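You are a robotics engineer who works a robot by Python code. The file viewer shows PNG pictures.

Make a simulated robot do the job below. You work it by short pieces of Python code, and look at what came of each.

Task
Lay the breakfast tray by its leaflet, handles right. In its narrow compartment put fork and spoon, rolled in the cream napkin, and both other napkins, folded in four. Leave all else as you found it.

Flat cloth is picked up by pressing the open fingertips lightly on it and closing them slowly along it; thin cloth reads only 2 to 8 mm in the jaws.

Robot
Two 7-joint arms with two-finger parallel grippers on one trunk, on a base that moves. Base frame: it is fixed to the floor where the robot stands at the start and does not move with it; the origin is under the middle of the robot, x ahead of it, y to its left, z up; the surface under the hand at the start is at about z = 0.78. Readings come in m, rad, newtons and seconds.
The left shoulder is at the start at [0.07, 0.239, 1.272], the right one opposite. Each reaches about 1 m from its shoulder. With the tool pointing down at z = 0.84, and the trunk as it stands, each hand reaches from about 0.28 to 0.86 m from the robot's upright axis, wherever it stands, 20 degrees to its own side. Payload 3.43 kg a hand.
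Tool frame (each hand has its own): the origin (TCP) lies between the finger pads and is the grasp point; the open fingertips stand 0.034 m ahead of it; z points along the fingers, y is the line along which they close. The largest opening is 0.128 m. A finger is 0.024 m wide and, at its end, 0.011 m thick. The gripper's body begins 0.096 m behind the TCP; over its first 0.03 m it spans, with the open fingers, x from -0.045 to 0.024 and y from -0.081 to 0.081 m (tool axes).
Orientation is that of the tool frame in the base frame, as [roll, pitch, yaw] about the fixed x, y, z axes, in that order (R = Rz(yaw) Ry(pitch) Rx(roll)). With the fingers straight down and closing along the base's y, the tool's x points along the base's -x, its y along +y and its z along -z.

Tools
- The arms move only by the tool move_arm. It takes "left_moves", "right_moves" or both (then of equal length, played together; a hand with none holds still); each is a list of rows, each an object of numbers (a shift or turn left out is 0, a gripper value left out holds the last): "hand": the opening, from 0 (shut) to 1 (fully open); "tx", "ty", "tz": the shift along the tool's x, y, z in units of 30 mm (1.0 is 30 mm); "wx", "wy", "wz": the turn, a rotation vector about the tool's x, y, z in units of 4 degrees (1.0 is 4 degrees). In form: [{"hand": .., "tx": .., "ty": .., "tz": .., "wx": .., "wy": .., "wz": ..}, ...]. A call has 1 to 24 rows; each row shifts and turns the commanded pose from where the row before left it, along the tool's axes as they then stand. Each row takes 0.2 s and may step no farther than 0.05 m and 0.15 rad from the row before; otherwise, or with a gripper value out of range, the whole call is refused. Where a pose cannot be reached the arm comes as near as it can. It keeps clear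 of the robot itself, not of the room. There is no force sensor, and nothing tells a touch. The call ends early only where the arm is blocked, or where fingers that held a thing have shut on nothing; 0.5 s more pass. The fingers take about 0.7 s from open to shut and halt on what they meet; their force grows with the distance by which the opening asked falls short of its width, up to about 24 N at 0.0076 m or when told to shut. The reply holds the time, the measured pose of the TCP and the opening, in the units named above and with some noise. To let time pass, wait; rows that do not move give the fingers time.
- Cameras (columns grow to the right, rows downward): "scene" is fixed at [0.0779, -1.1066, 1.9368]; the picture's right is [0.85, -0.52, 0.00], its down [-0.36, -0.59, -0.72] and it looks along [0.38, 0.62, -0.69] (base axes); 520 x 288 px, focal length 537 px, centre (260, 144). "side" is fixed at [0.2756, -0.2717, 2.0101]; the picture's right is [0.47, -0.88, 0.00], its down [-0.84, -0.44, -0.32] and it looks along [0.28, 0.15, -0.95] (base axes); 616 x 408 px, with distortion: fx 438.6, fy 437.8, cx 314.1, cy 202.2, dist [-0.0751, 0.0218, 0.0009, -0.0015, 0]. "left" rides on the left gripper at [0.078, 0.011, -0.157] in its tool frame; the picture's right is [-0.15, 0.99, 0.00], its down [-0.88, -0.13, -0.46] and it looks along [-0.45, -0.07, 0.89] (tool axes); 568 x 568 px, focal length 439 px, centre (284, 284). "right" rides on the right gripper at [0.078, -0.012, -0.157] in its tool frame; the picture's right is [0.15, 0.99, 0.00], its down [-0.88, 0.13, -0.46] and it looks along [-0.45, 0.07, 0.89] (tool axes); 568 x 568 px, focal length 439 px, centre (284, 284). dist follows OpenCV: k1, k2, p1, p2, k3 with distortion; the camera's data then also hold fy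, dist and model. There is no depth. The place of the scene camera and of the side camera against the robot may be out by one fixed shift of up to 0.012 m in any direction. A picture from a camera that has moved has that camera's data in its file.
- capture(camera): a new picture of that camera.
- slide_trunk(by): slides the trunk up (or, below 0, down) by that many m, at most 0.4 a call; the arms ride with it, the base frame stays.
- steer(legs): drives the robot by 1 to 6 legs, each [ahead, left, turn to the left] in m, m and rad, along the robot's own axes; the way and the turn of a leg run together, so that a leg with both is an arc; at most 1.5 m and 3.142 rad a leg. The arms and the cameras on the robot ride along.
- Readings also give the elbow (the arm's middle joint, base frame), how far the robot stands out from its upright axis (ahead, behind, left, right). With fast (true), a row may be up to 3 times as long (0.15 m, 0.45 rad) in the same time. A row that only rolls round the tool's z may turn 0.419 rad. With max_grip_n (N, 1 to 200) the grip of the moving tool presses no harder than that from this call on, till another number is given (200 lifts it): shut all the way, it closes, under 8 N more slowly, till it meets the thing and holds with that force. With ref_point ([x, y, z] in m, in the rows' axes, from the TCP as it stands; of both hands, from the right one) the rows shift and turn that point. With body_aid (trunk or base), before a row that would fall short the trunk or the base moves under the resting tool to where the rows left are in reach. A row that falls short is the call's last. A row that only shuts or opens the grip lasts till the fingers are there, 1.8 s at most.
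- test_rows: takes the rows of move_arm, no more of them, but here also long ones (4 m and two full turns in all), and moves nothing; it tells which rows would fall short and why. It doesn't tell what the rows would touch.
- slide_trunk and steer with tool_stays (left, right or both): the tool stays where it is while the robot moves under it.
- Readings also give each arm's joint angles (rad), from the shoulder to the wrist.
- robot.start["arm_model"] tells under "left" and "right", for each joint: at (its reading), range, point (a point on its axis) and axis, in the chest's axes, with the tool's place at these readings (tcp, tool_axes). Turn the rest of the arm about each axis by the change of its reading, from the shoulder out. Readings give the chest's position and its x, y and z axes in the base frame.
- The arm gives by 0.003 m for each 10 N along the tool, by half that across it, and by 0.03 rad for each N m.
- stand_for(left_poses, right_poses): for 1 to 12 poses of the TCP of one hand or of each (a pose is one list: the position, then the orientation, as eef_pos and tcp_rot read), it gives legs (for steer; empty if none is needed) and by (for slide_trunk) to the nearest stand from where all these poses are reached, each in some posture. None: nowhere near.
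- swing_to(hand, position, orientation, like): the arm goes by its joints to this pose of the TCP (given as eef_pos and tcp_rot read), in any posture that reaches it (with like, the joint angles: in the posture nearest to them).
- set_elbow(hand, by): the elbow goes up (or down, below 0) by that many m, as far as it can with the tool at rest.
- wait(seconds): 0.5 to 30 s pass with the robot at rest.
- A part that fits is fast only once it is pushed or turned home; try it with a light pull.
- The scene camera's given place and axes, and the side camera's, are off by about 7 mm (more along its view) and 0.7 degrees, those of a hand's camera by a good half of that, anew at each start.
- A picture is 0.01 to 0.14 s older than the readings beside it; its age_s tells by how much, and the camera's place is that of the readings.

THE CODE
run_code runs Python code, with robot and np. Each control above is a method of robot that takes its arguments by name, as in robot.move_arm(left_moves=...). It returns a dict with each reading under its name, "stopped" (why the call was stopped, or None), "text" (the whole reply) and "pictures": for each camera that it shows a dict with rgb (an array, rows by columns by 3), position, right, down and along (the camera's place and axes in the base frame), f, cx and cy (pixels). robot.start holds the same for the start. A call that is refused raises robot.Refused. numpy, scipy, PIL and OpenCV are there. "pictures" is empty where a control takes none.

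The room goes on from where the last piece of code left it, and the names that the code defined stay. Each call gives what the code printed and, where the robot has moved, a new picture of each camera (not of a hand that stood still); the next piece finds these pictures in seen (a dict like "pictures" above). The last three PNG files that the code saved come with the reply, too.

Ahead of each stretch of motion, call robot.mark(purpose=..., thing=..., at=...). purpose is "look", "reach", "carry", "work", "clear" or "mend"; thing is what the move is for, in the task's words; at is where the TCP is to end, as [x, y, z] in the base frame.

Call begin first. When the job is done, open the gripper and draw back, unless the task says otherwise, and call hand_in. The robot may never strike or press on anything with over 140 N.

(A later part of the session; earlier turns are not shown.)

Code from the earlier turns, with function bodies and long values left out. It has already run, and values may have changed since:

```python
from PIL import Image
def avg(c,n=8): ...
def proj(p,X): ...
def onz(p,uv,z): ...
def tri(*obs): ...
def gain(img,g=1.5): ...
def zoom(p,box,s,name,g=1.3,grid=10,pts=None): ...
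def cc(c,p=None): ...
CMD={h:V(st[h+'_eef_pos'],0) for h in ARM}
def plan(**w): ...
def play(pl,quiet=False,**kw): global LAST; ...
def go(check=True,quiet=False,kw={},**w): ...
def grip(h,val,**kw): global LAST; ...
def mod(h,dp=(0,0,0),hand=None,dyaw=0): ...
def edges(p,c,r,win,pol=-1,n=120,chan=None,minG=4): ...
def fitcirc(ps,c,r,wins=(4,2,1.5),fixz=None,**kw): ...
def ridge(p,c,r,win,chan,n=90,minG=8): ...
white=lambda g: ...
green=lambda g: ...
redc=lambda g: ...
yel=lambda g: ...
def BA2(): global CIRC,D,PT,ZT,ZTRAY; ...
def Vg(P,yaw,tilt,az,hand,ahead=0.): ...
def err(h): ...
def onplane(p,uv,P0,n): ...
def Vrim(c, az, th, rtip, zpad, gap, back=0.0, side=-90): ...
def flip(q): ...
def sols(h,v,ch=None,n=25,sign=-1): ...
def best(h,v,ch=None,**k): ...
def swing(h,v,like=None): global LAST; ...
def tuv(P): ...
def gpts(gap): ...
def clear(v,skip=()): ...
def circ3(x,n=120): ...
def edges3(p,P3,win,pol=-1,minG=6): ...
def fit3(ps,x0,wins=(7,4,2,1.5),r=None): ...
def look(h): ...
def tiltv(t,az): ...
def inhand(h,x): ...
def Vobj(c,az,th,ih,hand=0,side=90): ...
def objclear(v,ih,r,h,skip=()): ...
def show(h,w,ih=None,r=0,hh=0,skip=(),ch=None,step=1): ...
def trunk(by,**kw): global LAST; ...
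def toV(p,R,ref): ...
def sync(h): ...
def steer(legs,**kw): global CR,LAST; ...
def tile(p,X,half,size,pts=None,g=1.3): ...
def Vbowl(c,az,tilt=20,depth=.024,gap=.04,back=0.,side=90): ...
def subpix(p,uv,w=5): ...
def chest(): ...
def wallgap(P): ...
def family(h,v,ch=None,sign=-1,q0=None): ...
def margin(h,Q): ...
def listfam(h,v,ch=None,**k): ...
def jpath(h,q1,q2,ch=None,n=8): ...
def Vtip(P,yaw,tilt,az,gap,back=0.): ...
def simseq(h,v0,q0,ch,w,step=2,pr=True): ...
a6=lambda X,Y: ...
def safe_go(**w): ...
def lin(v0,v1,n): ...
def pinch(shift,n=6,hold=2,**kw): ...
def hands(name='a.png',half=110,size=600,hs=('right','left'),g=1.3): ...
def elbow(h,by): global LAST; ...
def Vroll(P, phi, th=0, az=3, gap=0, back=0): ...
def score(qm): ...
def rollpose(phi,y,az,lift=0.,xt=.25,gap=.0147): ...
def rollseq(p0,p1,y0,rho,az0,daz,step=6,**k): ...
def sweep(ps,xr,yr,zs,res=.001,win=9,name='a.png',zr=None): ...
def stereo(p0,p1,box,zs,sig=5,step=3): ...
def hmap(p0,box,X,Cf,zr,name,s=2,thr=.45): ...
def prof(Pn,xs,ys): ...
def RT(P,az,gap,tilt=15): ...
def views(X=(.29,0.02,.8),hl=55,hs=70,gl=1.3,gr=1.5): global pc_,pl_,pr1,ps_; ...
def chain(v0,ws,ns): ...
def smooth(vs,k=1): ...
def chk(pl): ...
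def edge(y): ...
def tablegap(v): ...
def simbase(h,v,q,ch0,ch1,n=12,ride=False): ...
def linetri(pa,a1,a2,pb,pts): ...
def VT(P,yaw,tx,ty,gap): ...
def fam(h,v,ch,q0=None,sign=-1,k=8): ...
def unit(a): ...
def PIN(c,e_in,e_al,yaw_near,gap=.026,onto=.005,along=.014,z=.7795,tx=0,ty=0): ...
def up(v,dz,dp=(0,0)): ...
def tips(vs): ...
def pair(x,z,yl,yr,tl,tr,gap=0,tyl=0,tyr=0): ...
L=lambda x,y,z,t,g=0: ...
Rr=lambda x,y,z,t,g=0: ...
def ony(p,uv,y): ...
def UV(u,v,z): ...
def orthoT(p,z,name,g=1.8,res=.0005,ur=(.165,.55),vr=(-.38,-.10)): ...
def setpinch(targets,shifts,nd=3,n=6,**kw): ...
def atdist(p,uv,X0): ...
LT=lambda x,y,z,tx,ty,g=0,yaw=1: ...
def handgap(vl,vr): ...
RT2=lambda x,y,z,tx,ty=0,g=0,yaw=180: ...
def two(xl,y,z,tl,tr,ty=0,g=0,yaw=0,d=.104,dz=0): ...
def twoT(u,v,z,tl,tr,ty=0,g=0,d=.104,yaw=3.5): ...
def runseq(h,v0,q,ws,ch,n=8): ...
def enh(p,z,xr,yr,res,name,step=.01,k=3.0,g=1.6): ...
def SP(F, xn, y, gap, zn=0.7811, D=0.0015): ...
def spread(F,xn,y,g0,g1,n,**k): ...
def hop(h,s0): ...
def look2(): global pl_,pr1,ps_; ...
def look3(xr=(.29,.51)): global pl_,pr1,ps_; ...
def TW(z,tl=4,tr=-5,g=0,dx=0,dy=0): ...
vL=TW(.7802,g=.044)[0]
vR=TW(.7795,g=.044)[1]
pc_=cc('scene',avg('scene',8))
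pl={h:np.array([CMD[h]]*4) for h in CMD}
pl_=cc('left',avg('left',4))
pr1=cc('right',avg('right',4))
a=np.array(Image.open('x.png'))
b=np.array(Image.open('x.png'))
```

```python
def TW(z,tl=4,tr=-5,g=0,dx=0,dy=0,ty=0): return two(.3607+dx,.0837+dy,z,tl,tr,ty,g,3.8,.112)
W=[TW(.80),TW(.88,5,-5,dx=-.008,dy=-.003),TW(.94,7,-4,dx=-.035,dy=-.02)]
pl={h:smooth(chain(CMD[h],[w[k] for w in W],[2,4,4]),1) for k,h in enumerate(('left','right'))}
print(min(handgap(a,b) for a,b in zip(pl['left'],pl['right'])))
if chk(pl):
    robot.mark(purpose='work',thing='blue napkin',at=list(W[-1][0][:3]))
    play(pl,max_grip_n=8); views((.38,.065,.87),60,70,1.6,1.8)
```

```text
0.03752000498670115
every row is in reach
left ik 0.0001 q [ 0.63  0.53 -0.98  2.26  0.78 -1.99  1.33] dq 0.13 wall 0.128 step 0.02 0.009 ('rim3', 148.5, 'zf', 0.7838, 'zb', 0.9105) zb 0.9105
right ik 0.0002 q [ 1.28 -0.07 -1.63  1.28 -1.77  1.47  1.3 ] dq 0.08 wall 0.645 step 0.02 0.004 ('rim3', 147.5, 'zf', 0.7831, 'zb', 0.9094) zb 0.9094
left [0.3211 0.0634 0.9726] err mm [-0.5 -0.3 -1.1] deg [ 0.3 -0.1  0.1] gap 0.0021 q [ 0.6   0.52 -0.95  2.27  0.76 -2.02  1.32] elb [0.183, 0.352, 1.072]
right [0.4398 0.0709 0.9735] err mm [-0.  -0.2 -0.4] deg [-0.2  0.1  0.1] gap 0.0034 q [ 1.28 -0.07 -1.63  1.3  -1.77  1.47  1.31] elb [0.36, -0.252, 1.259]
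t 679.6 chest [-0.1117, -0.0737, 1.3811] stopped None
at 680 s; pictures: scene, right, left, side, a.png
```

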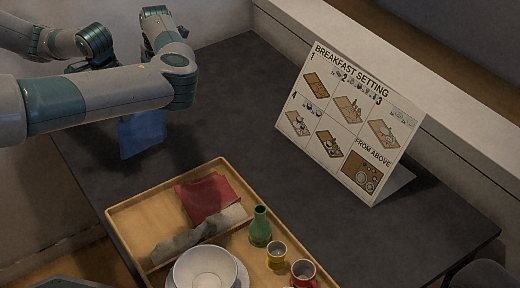

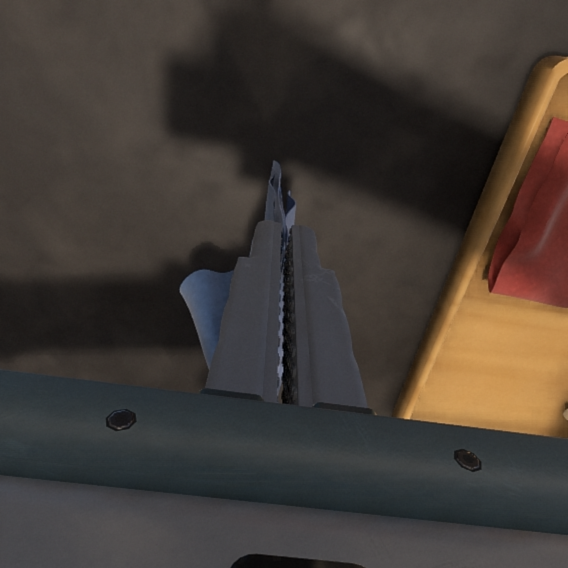

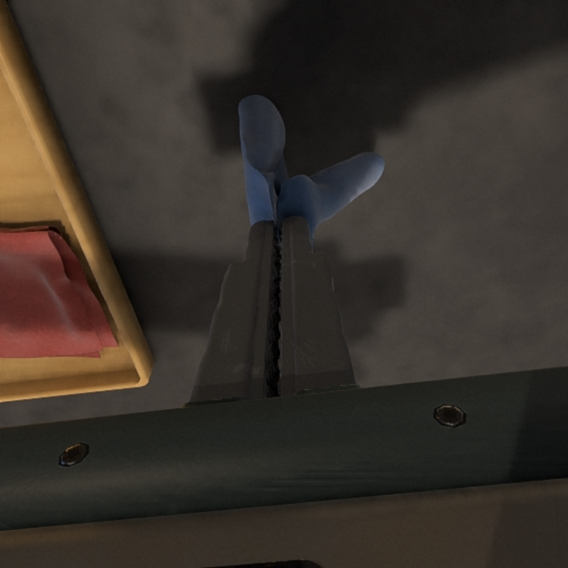

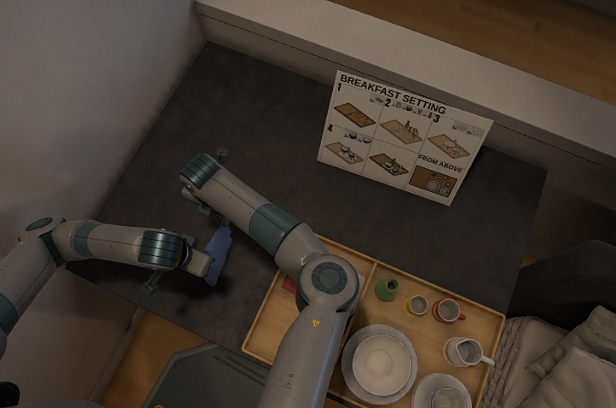

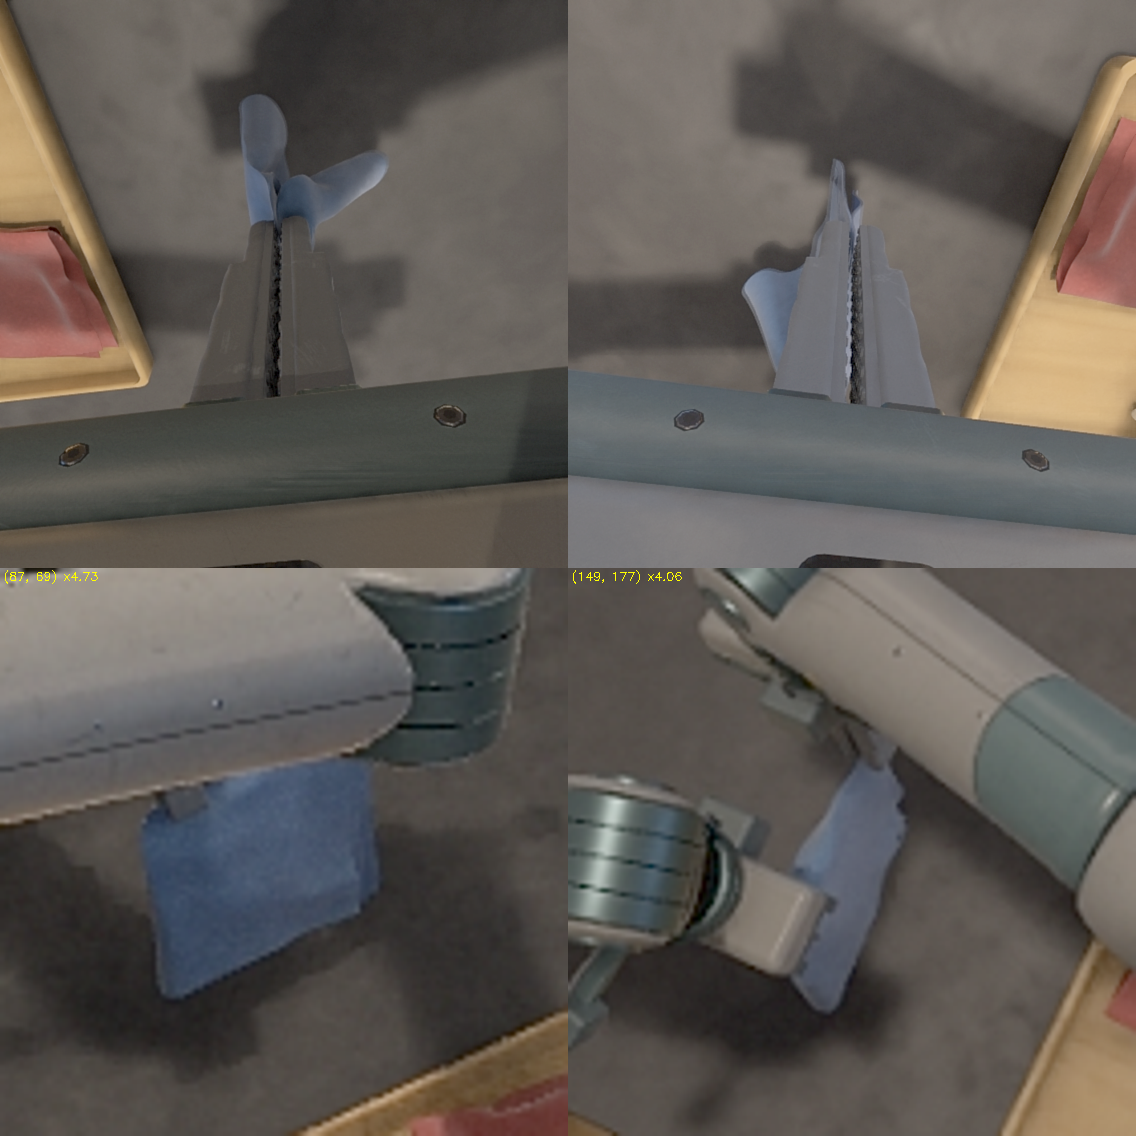

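```python
pl_=cc('left',avg('left',6)); pr1=cc('right',avg('right',6))
zoom(pl_,(220,80,420,280),4,'x.png',2.4,grid=20); a=np.array(Image.open('x.png'))
zoom(pr1,(160,150,360,350),4,'x.png',2.4,grid=20); b=np.array(Image.open('x.png'))
Image.fromarray(np.hstack([a,b])).save('a.png')
print(tri((pl_,(380,160)),(pr1,(185,290))))
print(tri((pl_,(255,98)),(pc_,(123,159))))
print(tri((pr1,(275,162)),(pc_,(166,137))))
print(tips([CMD['left'],CMD['right']]))
```

```text
(array([0.32798609, 0.12894613, 0.82747332]), [array([-2. ,  0.2]), array([-1.7, -0. ])])
(array([0.28826355, 0.04971083, 0.80779508]), [array([0.1, 1.8]), array([-0.3,  0.2])])
(array([0.43751862, 0.07848644, 0.80314254]), [array([-0.5,  0.6]), array([0.2, 0. ])])
[[0.3257     0.0637     0.94      ]
 [0.43745376 0.07112268 0.94      ]]
at 680 s; pictures: x.png, a.png
```

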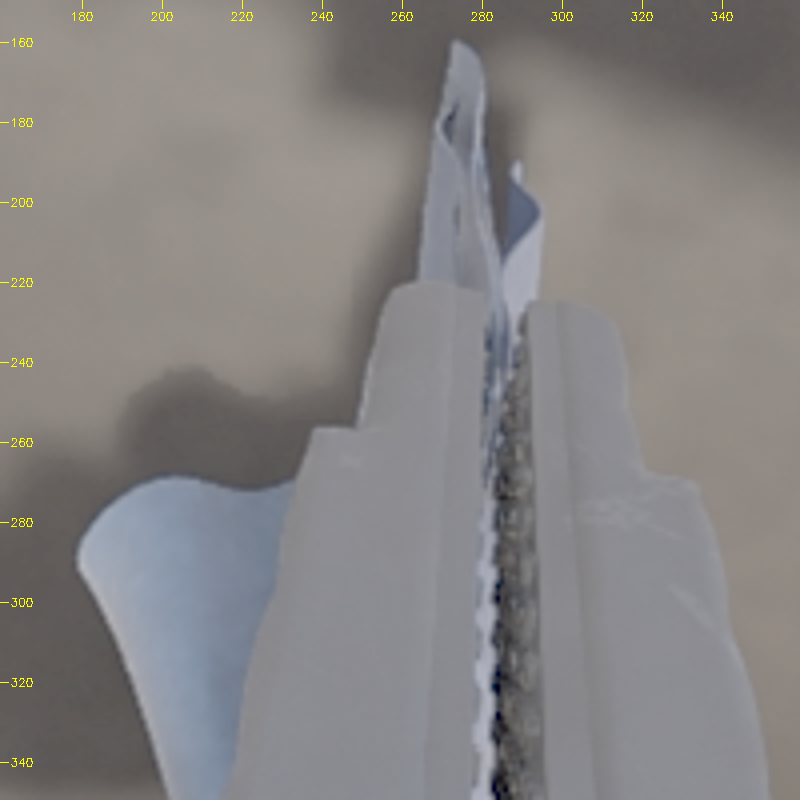

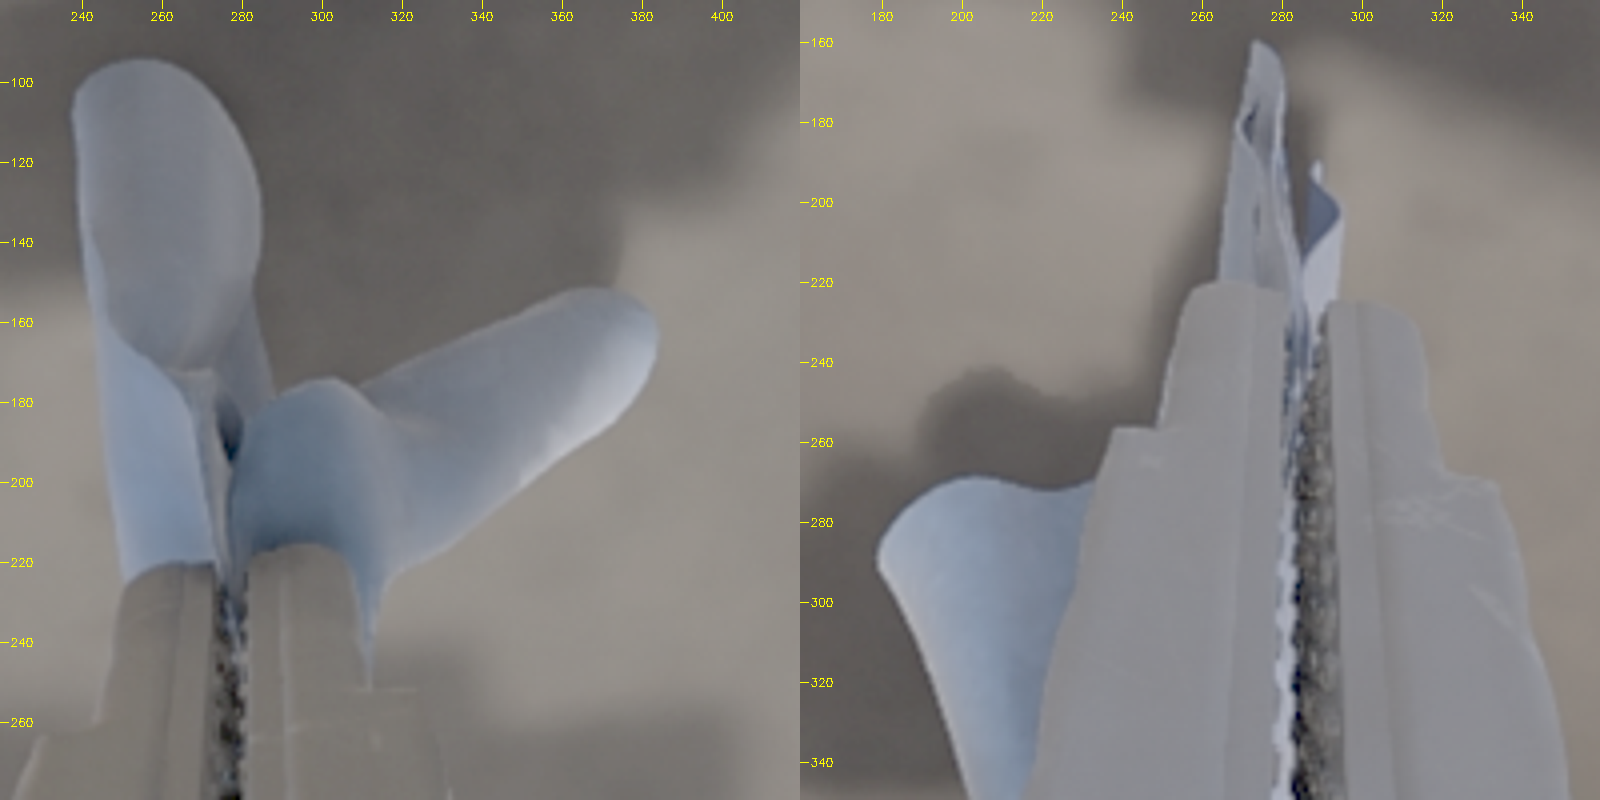

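```python
T_=lambda v,z,tl,tr,ty: twoT(.227,v,z,tl,tr,ty,d=.112)
W=[twoT(.25,-.015,.938,8,-3,0,d=.112),T_(-.066,.927,8,-3,0),T_(-.088,.907,7,-4,2),T_(-.14,.885,6,-4,5),T_(-.20,.852,5,-5,9),T_(-.245,.818,5,-5,12),T_(-.266,.802,5,-5,12)]
pl={h:smooth(chain(CMD[h],[w[k] for w in W],[4,3,2,3,4,4,3]),1) for k,h in enumerate(('left','right'))}
print(min(handgap(a,b) for a,b in zip(pl['left'],pl['right'])))
if chk(pl):
    robot.mark(purpose='carry',thing='blue napkin',at=list(W[-1][0][:3]))
    play(pl,max_grip_n=8)
    pl_=cc('left',avg('left',3)); pr1=cc('right',avg('right',3))
    a=orthoT(pl_,.795,None); b=orthoT(pr1,.795,None)
    Image.fromarray(np.hstack([a,b])).save('a.png')
```

```text
0.04206251901012447
every row is in reach
left ik 0.0002 q [ 0.73 -0.25 -1.61  1.4   0.67 -1.82  1.7 ] dq 0.1 wall 0.128 step 0.025 0.019 ('rim1', 31.9, 'zf', 0.8007, 'zb', 0.9134) zb 0.9134
right ik 0.0002 q [ 1.05  0.74 -1.74  1.81 -1.93  1.02  1.07] dq 0.12 wall 0.749 step 0.025 0.019 ('bowl', 66.2, 'zf', 0.8009, 'zb', 0.9133) zb 0.9133
left [ 0.2392 -0.2603  0.8342] err mm [-0.7 -1.6 -0.9] deg [ 0.1 -0.  -0.1] gap 0.0027 q [ 0.91 -0.27 -1.82  1.42  0.91 -1.67  1.87] elb [0.267, 0.021, 1.127]
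right [ 0.3565 -0.2518  0.8348] err mm [-1.   0.1 -0.3] deg [-0.  -0.   0.2] gap 0.0034 q [ 1.04  0.74 -1.74  1.82 -1.94  1.03  1.09] elb [0.244, -0.578, 1.207]
t 686.0 chest [-0.1124, -0.078, 1.3816] stopped None
at 686 s; pictures: scene, right, left, side, a.png
```

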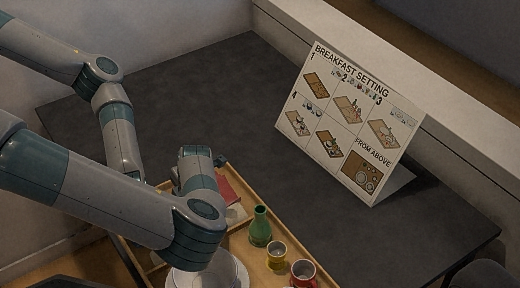

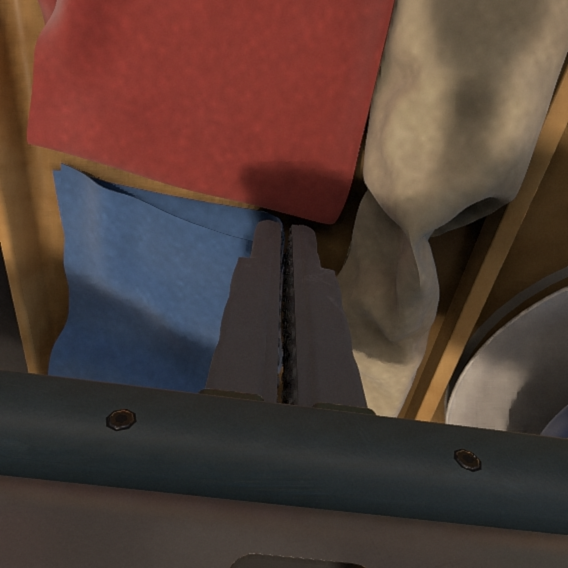

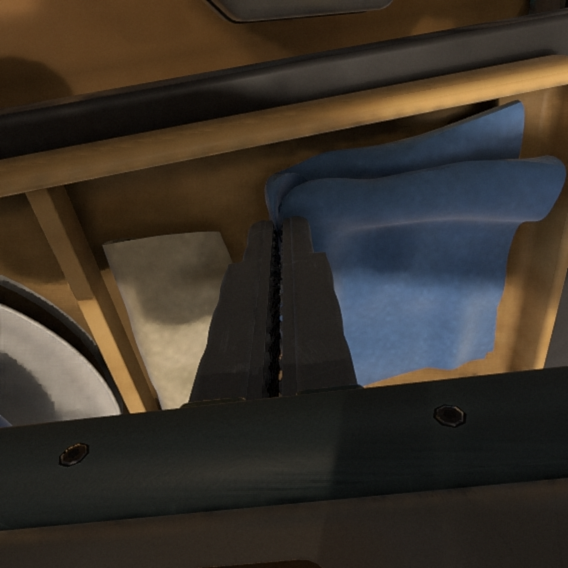

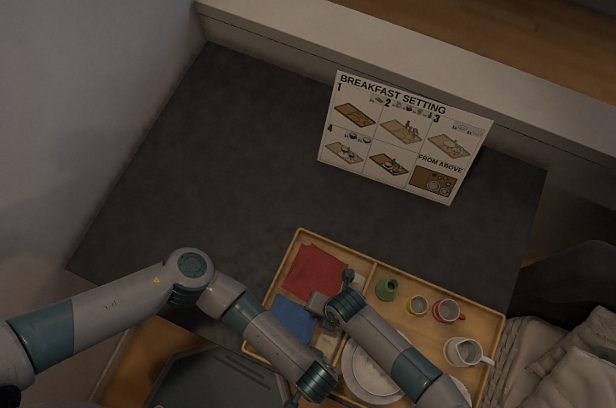

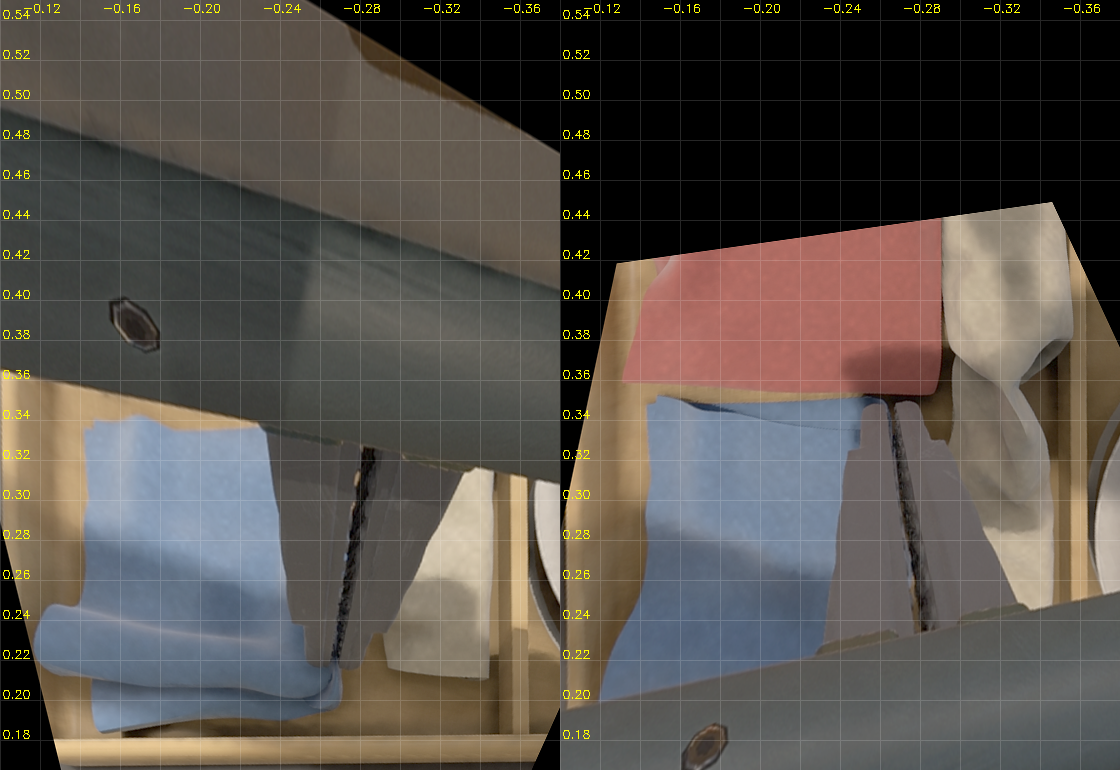

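```python
ps_=cc('side',avg('side',8)); pl_=cc('left',avg('left',6))
zoom(pl_,(240,70,568,300),3.6,'a.png',2.0,grid=20)
zoom(ps_,(240,280,340,370),9,'b.png',2.4,grid=10)
for z in (.79,.80,.81,.82,.83): print(z,tuv(onz(pl_,(565,180),z)[None]).round(3),tuv(onz(pl_,(540,220),z)[None]).round(3),tuv(onz(pl_,(520,158),z)[None]).round(3),proj(ps_,onz(pl_,(565,180),z)[None]).round(1))
```

```text
0.79 [[ 0.231 -0.111]] [[ 0.251 -0.122]] [[ 0.213 -0.141]] [[249.  327.6]]
0.8 [[ 0.225 -0.121]] [[ 0.245 -0.131]] [[ 0.209 -0.149]] [[250.8 330.8]]
0.81 [[ 0.22  -0.131]] [[ 0.239 -0.14 ]] [[ 0.205 -0.157]] [[252.7 334. ]]
0.82 [[ 0.215 -0.14 ]] [[ 0.233 -0.149]] [[ 0.201 -0.165]] [[254.6 337.3]]
0.83 [[ 0.21 -0.15]] [[ 0.226 -0.158]] [[ 0.197 -0.173]] [[256.6 340.7]]
at 686 s; pictures: a.png, b.png
```

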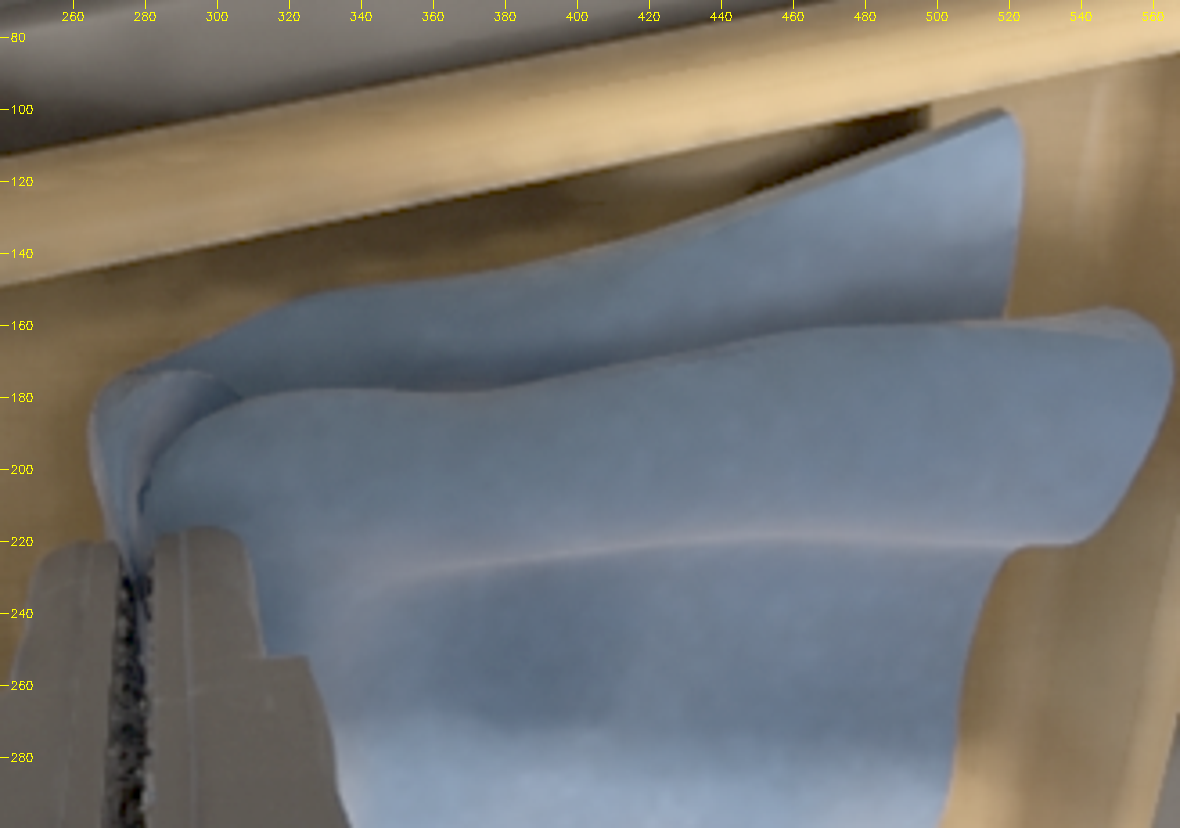

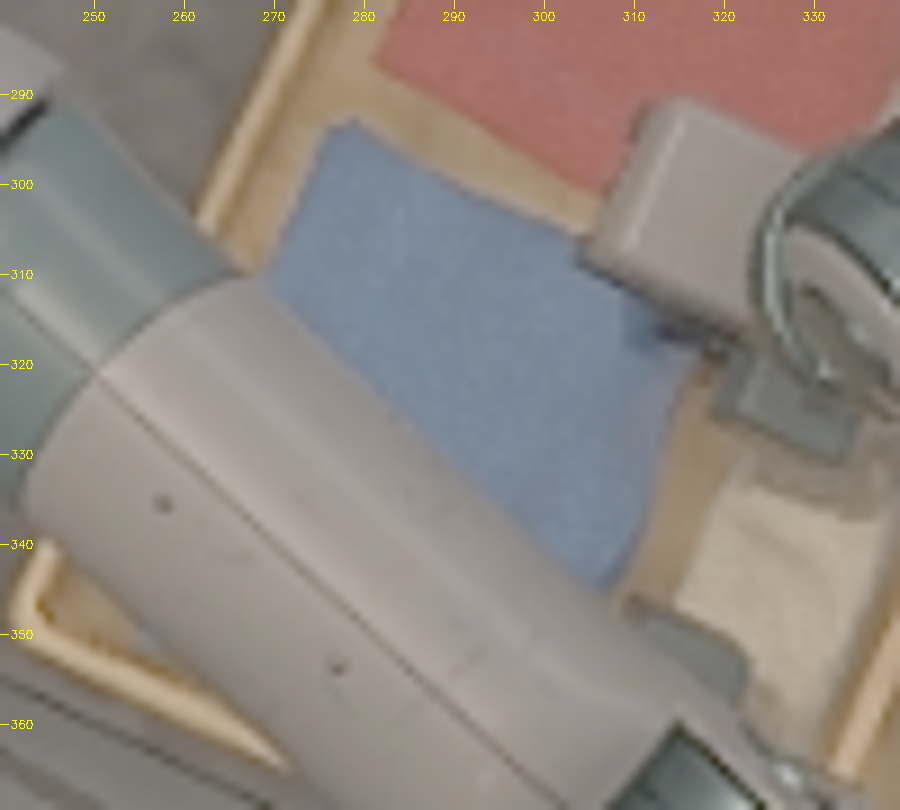

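```python
W=[twoT(.227,-.265,.798,5,-5,12,g=.02,d=.112),twoT(.227,-.265,.798,5,-5,12,g=.02,d=.112),twoT(.227,-.270,.820,5,-5,12,g=.026,d=.112),twoT(.23,-.255,.885,8,-4,10,g=.03,d=.114)]
pl={h:chain(CMD[h],[w[k] for w in W],[3,1,3,3]) for k,h in enumerate(('left','right'))}
for h in pl: pl[h][4:]=smooth(pl[h][4:],1)
print(min(handgap(a,b) for a,b in zip(pl['left'],pl['right'])))
if chk(pl):
    robot.mark(purpose='clear',thing='blue napkin',at=list(W[-1][0][:3]))
    play(pl,max_grip_n=8)
    pl_=cc('left',avg('left',4)); pr1=cc('right',avg('right',4))
    a=orthoT(pl_,.79,None); b=orthoT(pr1,.79,None)
    Image.fromarray(np.hstack([a,b])).save('a.png')
    zoom(pl_,(160,60,480,340),3.2,'b.png',2.0,grid=20)
```

```text
0.04206251901012447
every row is in reach
left ik 0.0001 q [ 1.01 -0.22 -1.74  1.66  0.95 -1.81  1.97] dq 0.07 wall 0.456 step 0.022 0.021 ('rim1', 31.5, 'zf', 0.7947, 'zb', 0.9094) zb 0.9094
right ik 0.0002 q [ 1.17  0.75 -1.7   1.97 -1.89  1.17  1.2 ] dq 0.04 wall 1.068 step 0.022 0.013 ('rim4', 58.7, 'zf', 0.7947, 'zb', 0.9093) zb 0.9093
left [ 0.2397 -0.2469  0.9167] err mm [-0.7 -0.5 -1.5] deg [ 0.2 -0.   0. ] gap 0.0298 q [ 1.   -0.22 -1.74  1.67  0.95 -1.81  1.98] elb [0.296, 0.039, 1.157]
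right [ 0.3599 -0.2401  0.9185] err mm [-1.4 -0.7  0.1] deg [ 0.1  0.  -0. ] gap 0.0288 q [ 1.16  0.76 -1.69  1.99 -1.9   1.19  1.21] elb [0.259, -0.584, 1.244]
t 689.1 chest [-0.1123, -0.078, 1.3813] stopped None
at 689 s; pictures: scene, right, left, side, a.png, b.png
```

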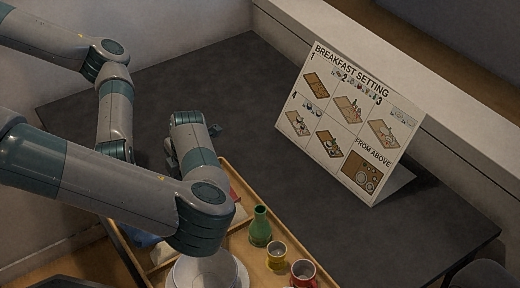

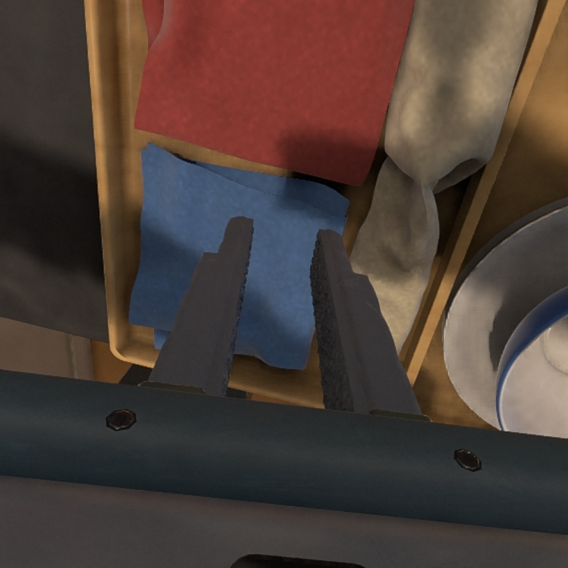

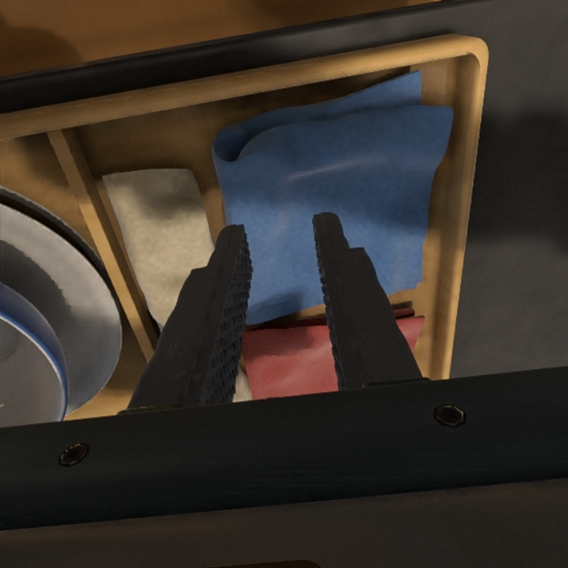

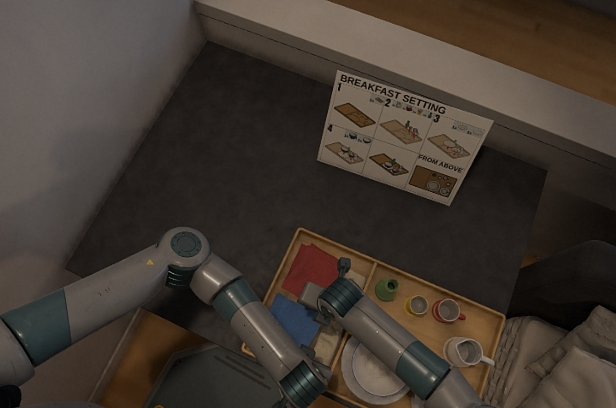

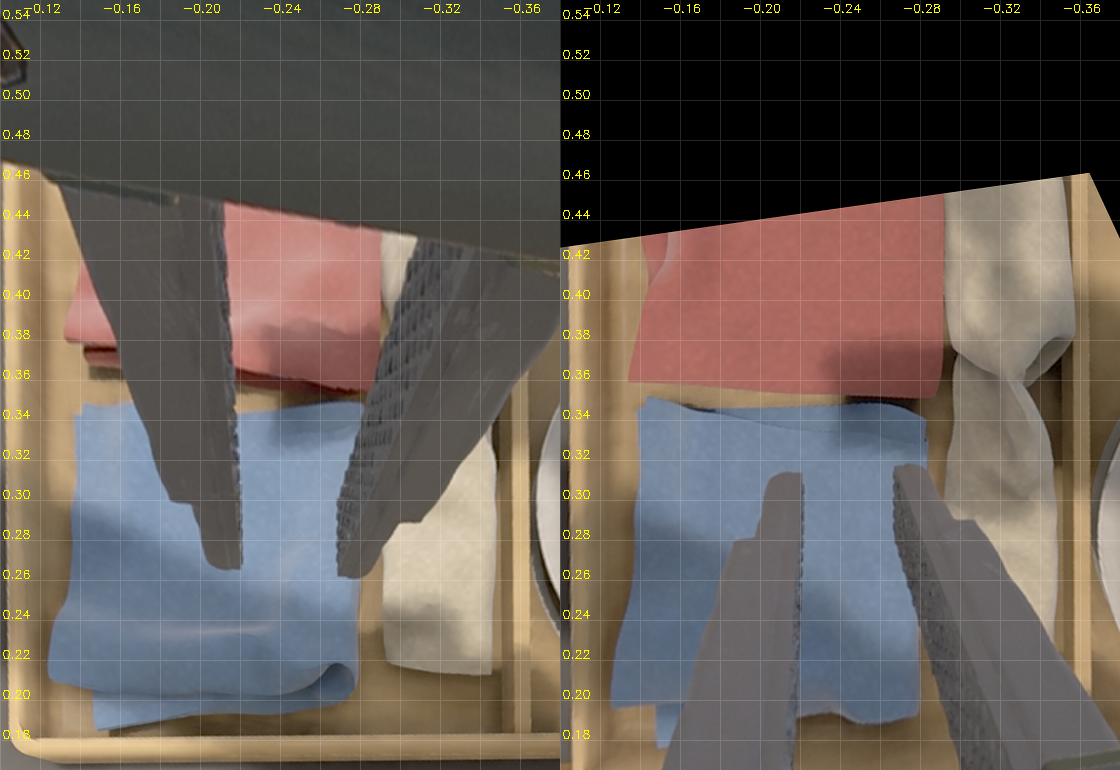

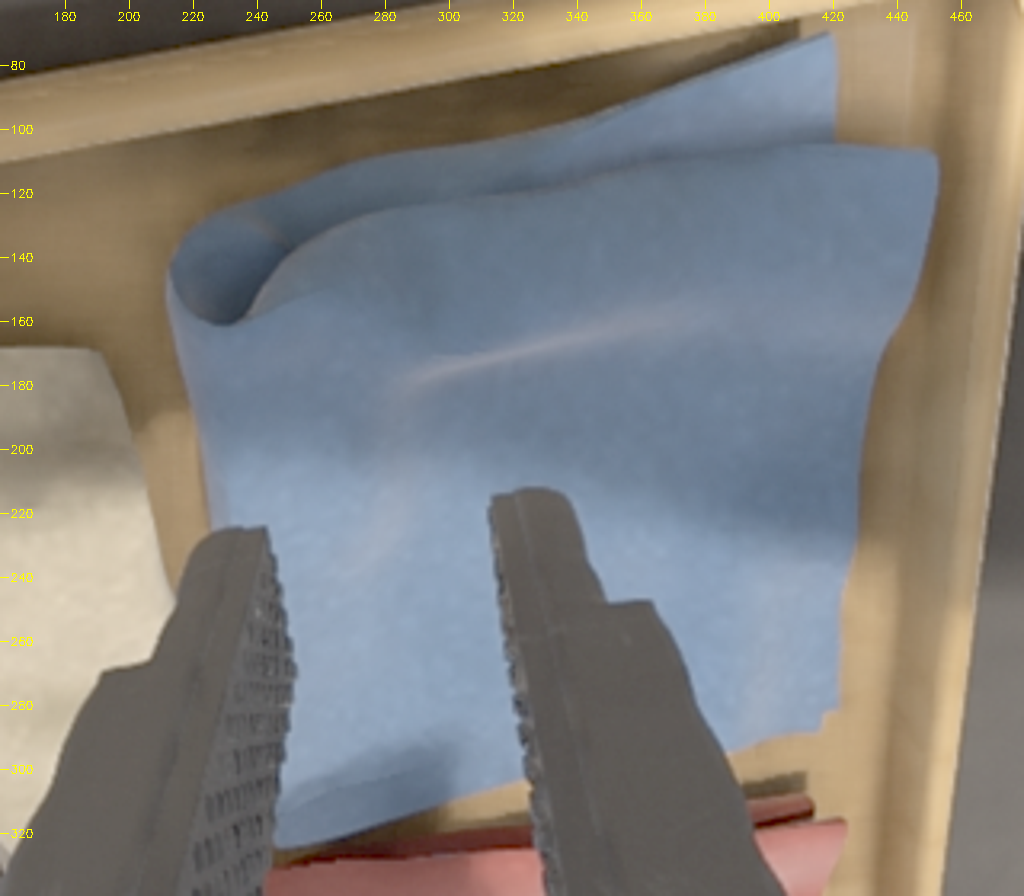

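```python
eL=LT(.33,-.02,1.00,15,0,.128,3.5); eR=RT2(.42,-.44,1.08,5,0,.128,183.5)
pl=plan(left=[(LT(.255,-.19,.94,11,6,.04,3.5),.15,.04),(eL,.2)],right=[(RT2(.375,-.26,.97,-2,6,.04,183.5),.15,.04),(eR,.2)])
print(min(handgap(a,b) for a,b in zip(pl['left'],pl['right'])))
if chk(pl):
    robot.mark(purpose='clear',thing='breakfast tray',at=list(eL[:3]))
    play(pl,max_grip_n=200)
    ps_=cc('side',avg('side',6)); pc_=cc('scene',avg('scene',6)); pl_=cc('left',avg('left',3)); pr1=cc('right',avg('right',3))
    Image.fromarray(gain(ps_['rgb'],1.4)).resize((1540,1020),Image.BICUBIC).save('a.png')
    Image.fromarray(gain(pc_['rgb'],1.4)).resize((1560,864),Image.BICUBIC).save('b.png')
    Image.fromarray(np.hstack([gain(pl_['rgb'],1.3),gain(pr1['rgb'],1.3)])).resize((1704,852),Image.BICUBIC).save('c.png')
```

```text
0.05059323313861467
every row is in reach
left ik 0.0 q [ 1.21  0.42 -1.58  2.31  0.96 -1.75  1.89] dq 0.1 wall 0.187 step 0.033 0.028 ('rim1', 80.6, 'zf', 0.881, 'zb', 0.9977) zb 0.9977
right ik 0.0 q [ 1.51  1.13 -1.59  2.05 -1.7   1.46  0.87] dq 0.07 wall 1.076 step 0.036 0.028 ('rim4', 104.4, 'zf', 0.8818, 'zb', 0.9999) zb 0.9999
left [ 0.3198 -0.0205  1.0315] err mm [-1.4 -0.5 -1.3] deg [ 0.3 -0.1 -0. ] gap 0.1279 q [ 1.38  0.4  -1.78  2.33  1.   -1.6   2.02] elb [0.35, 0.302, 1.298]
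right [ 0.4154 -0.44    1.1135] err mm [-1.6  0.  -0.4] deg [0.2 0.1 0.2] gap 0.1279 q [ 1.51  1.14 -1.58  2.07 -1.7   1.47  0.87] elb [0.163, -0.689, 1.369]
t 692.2 chest [-0.1122, -0.0772, 1.3807] stopped None
at 692 s; pictures: scene, right, left, side, a.png, b.png, c.png
```

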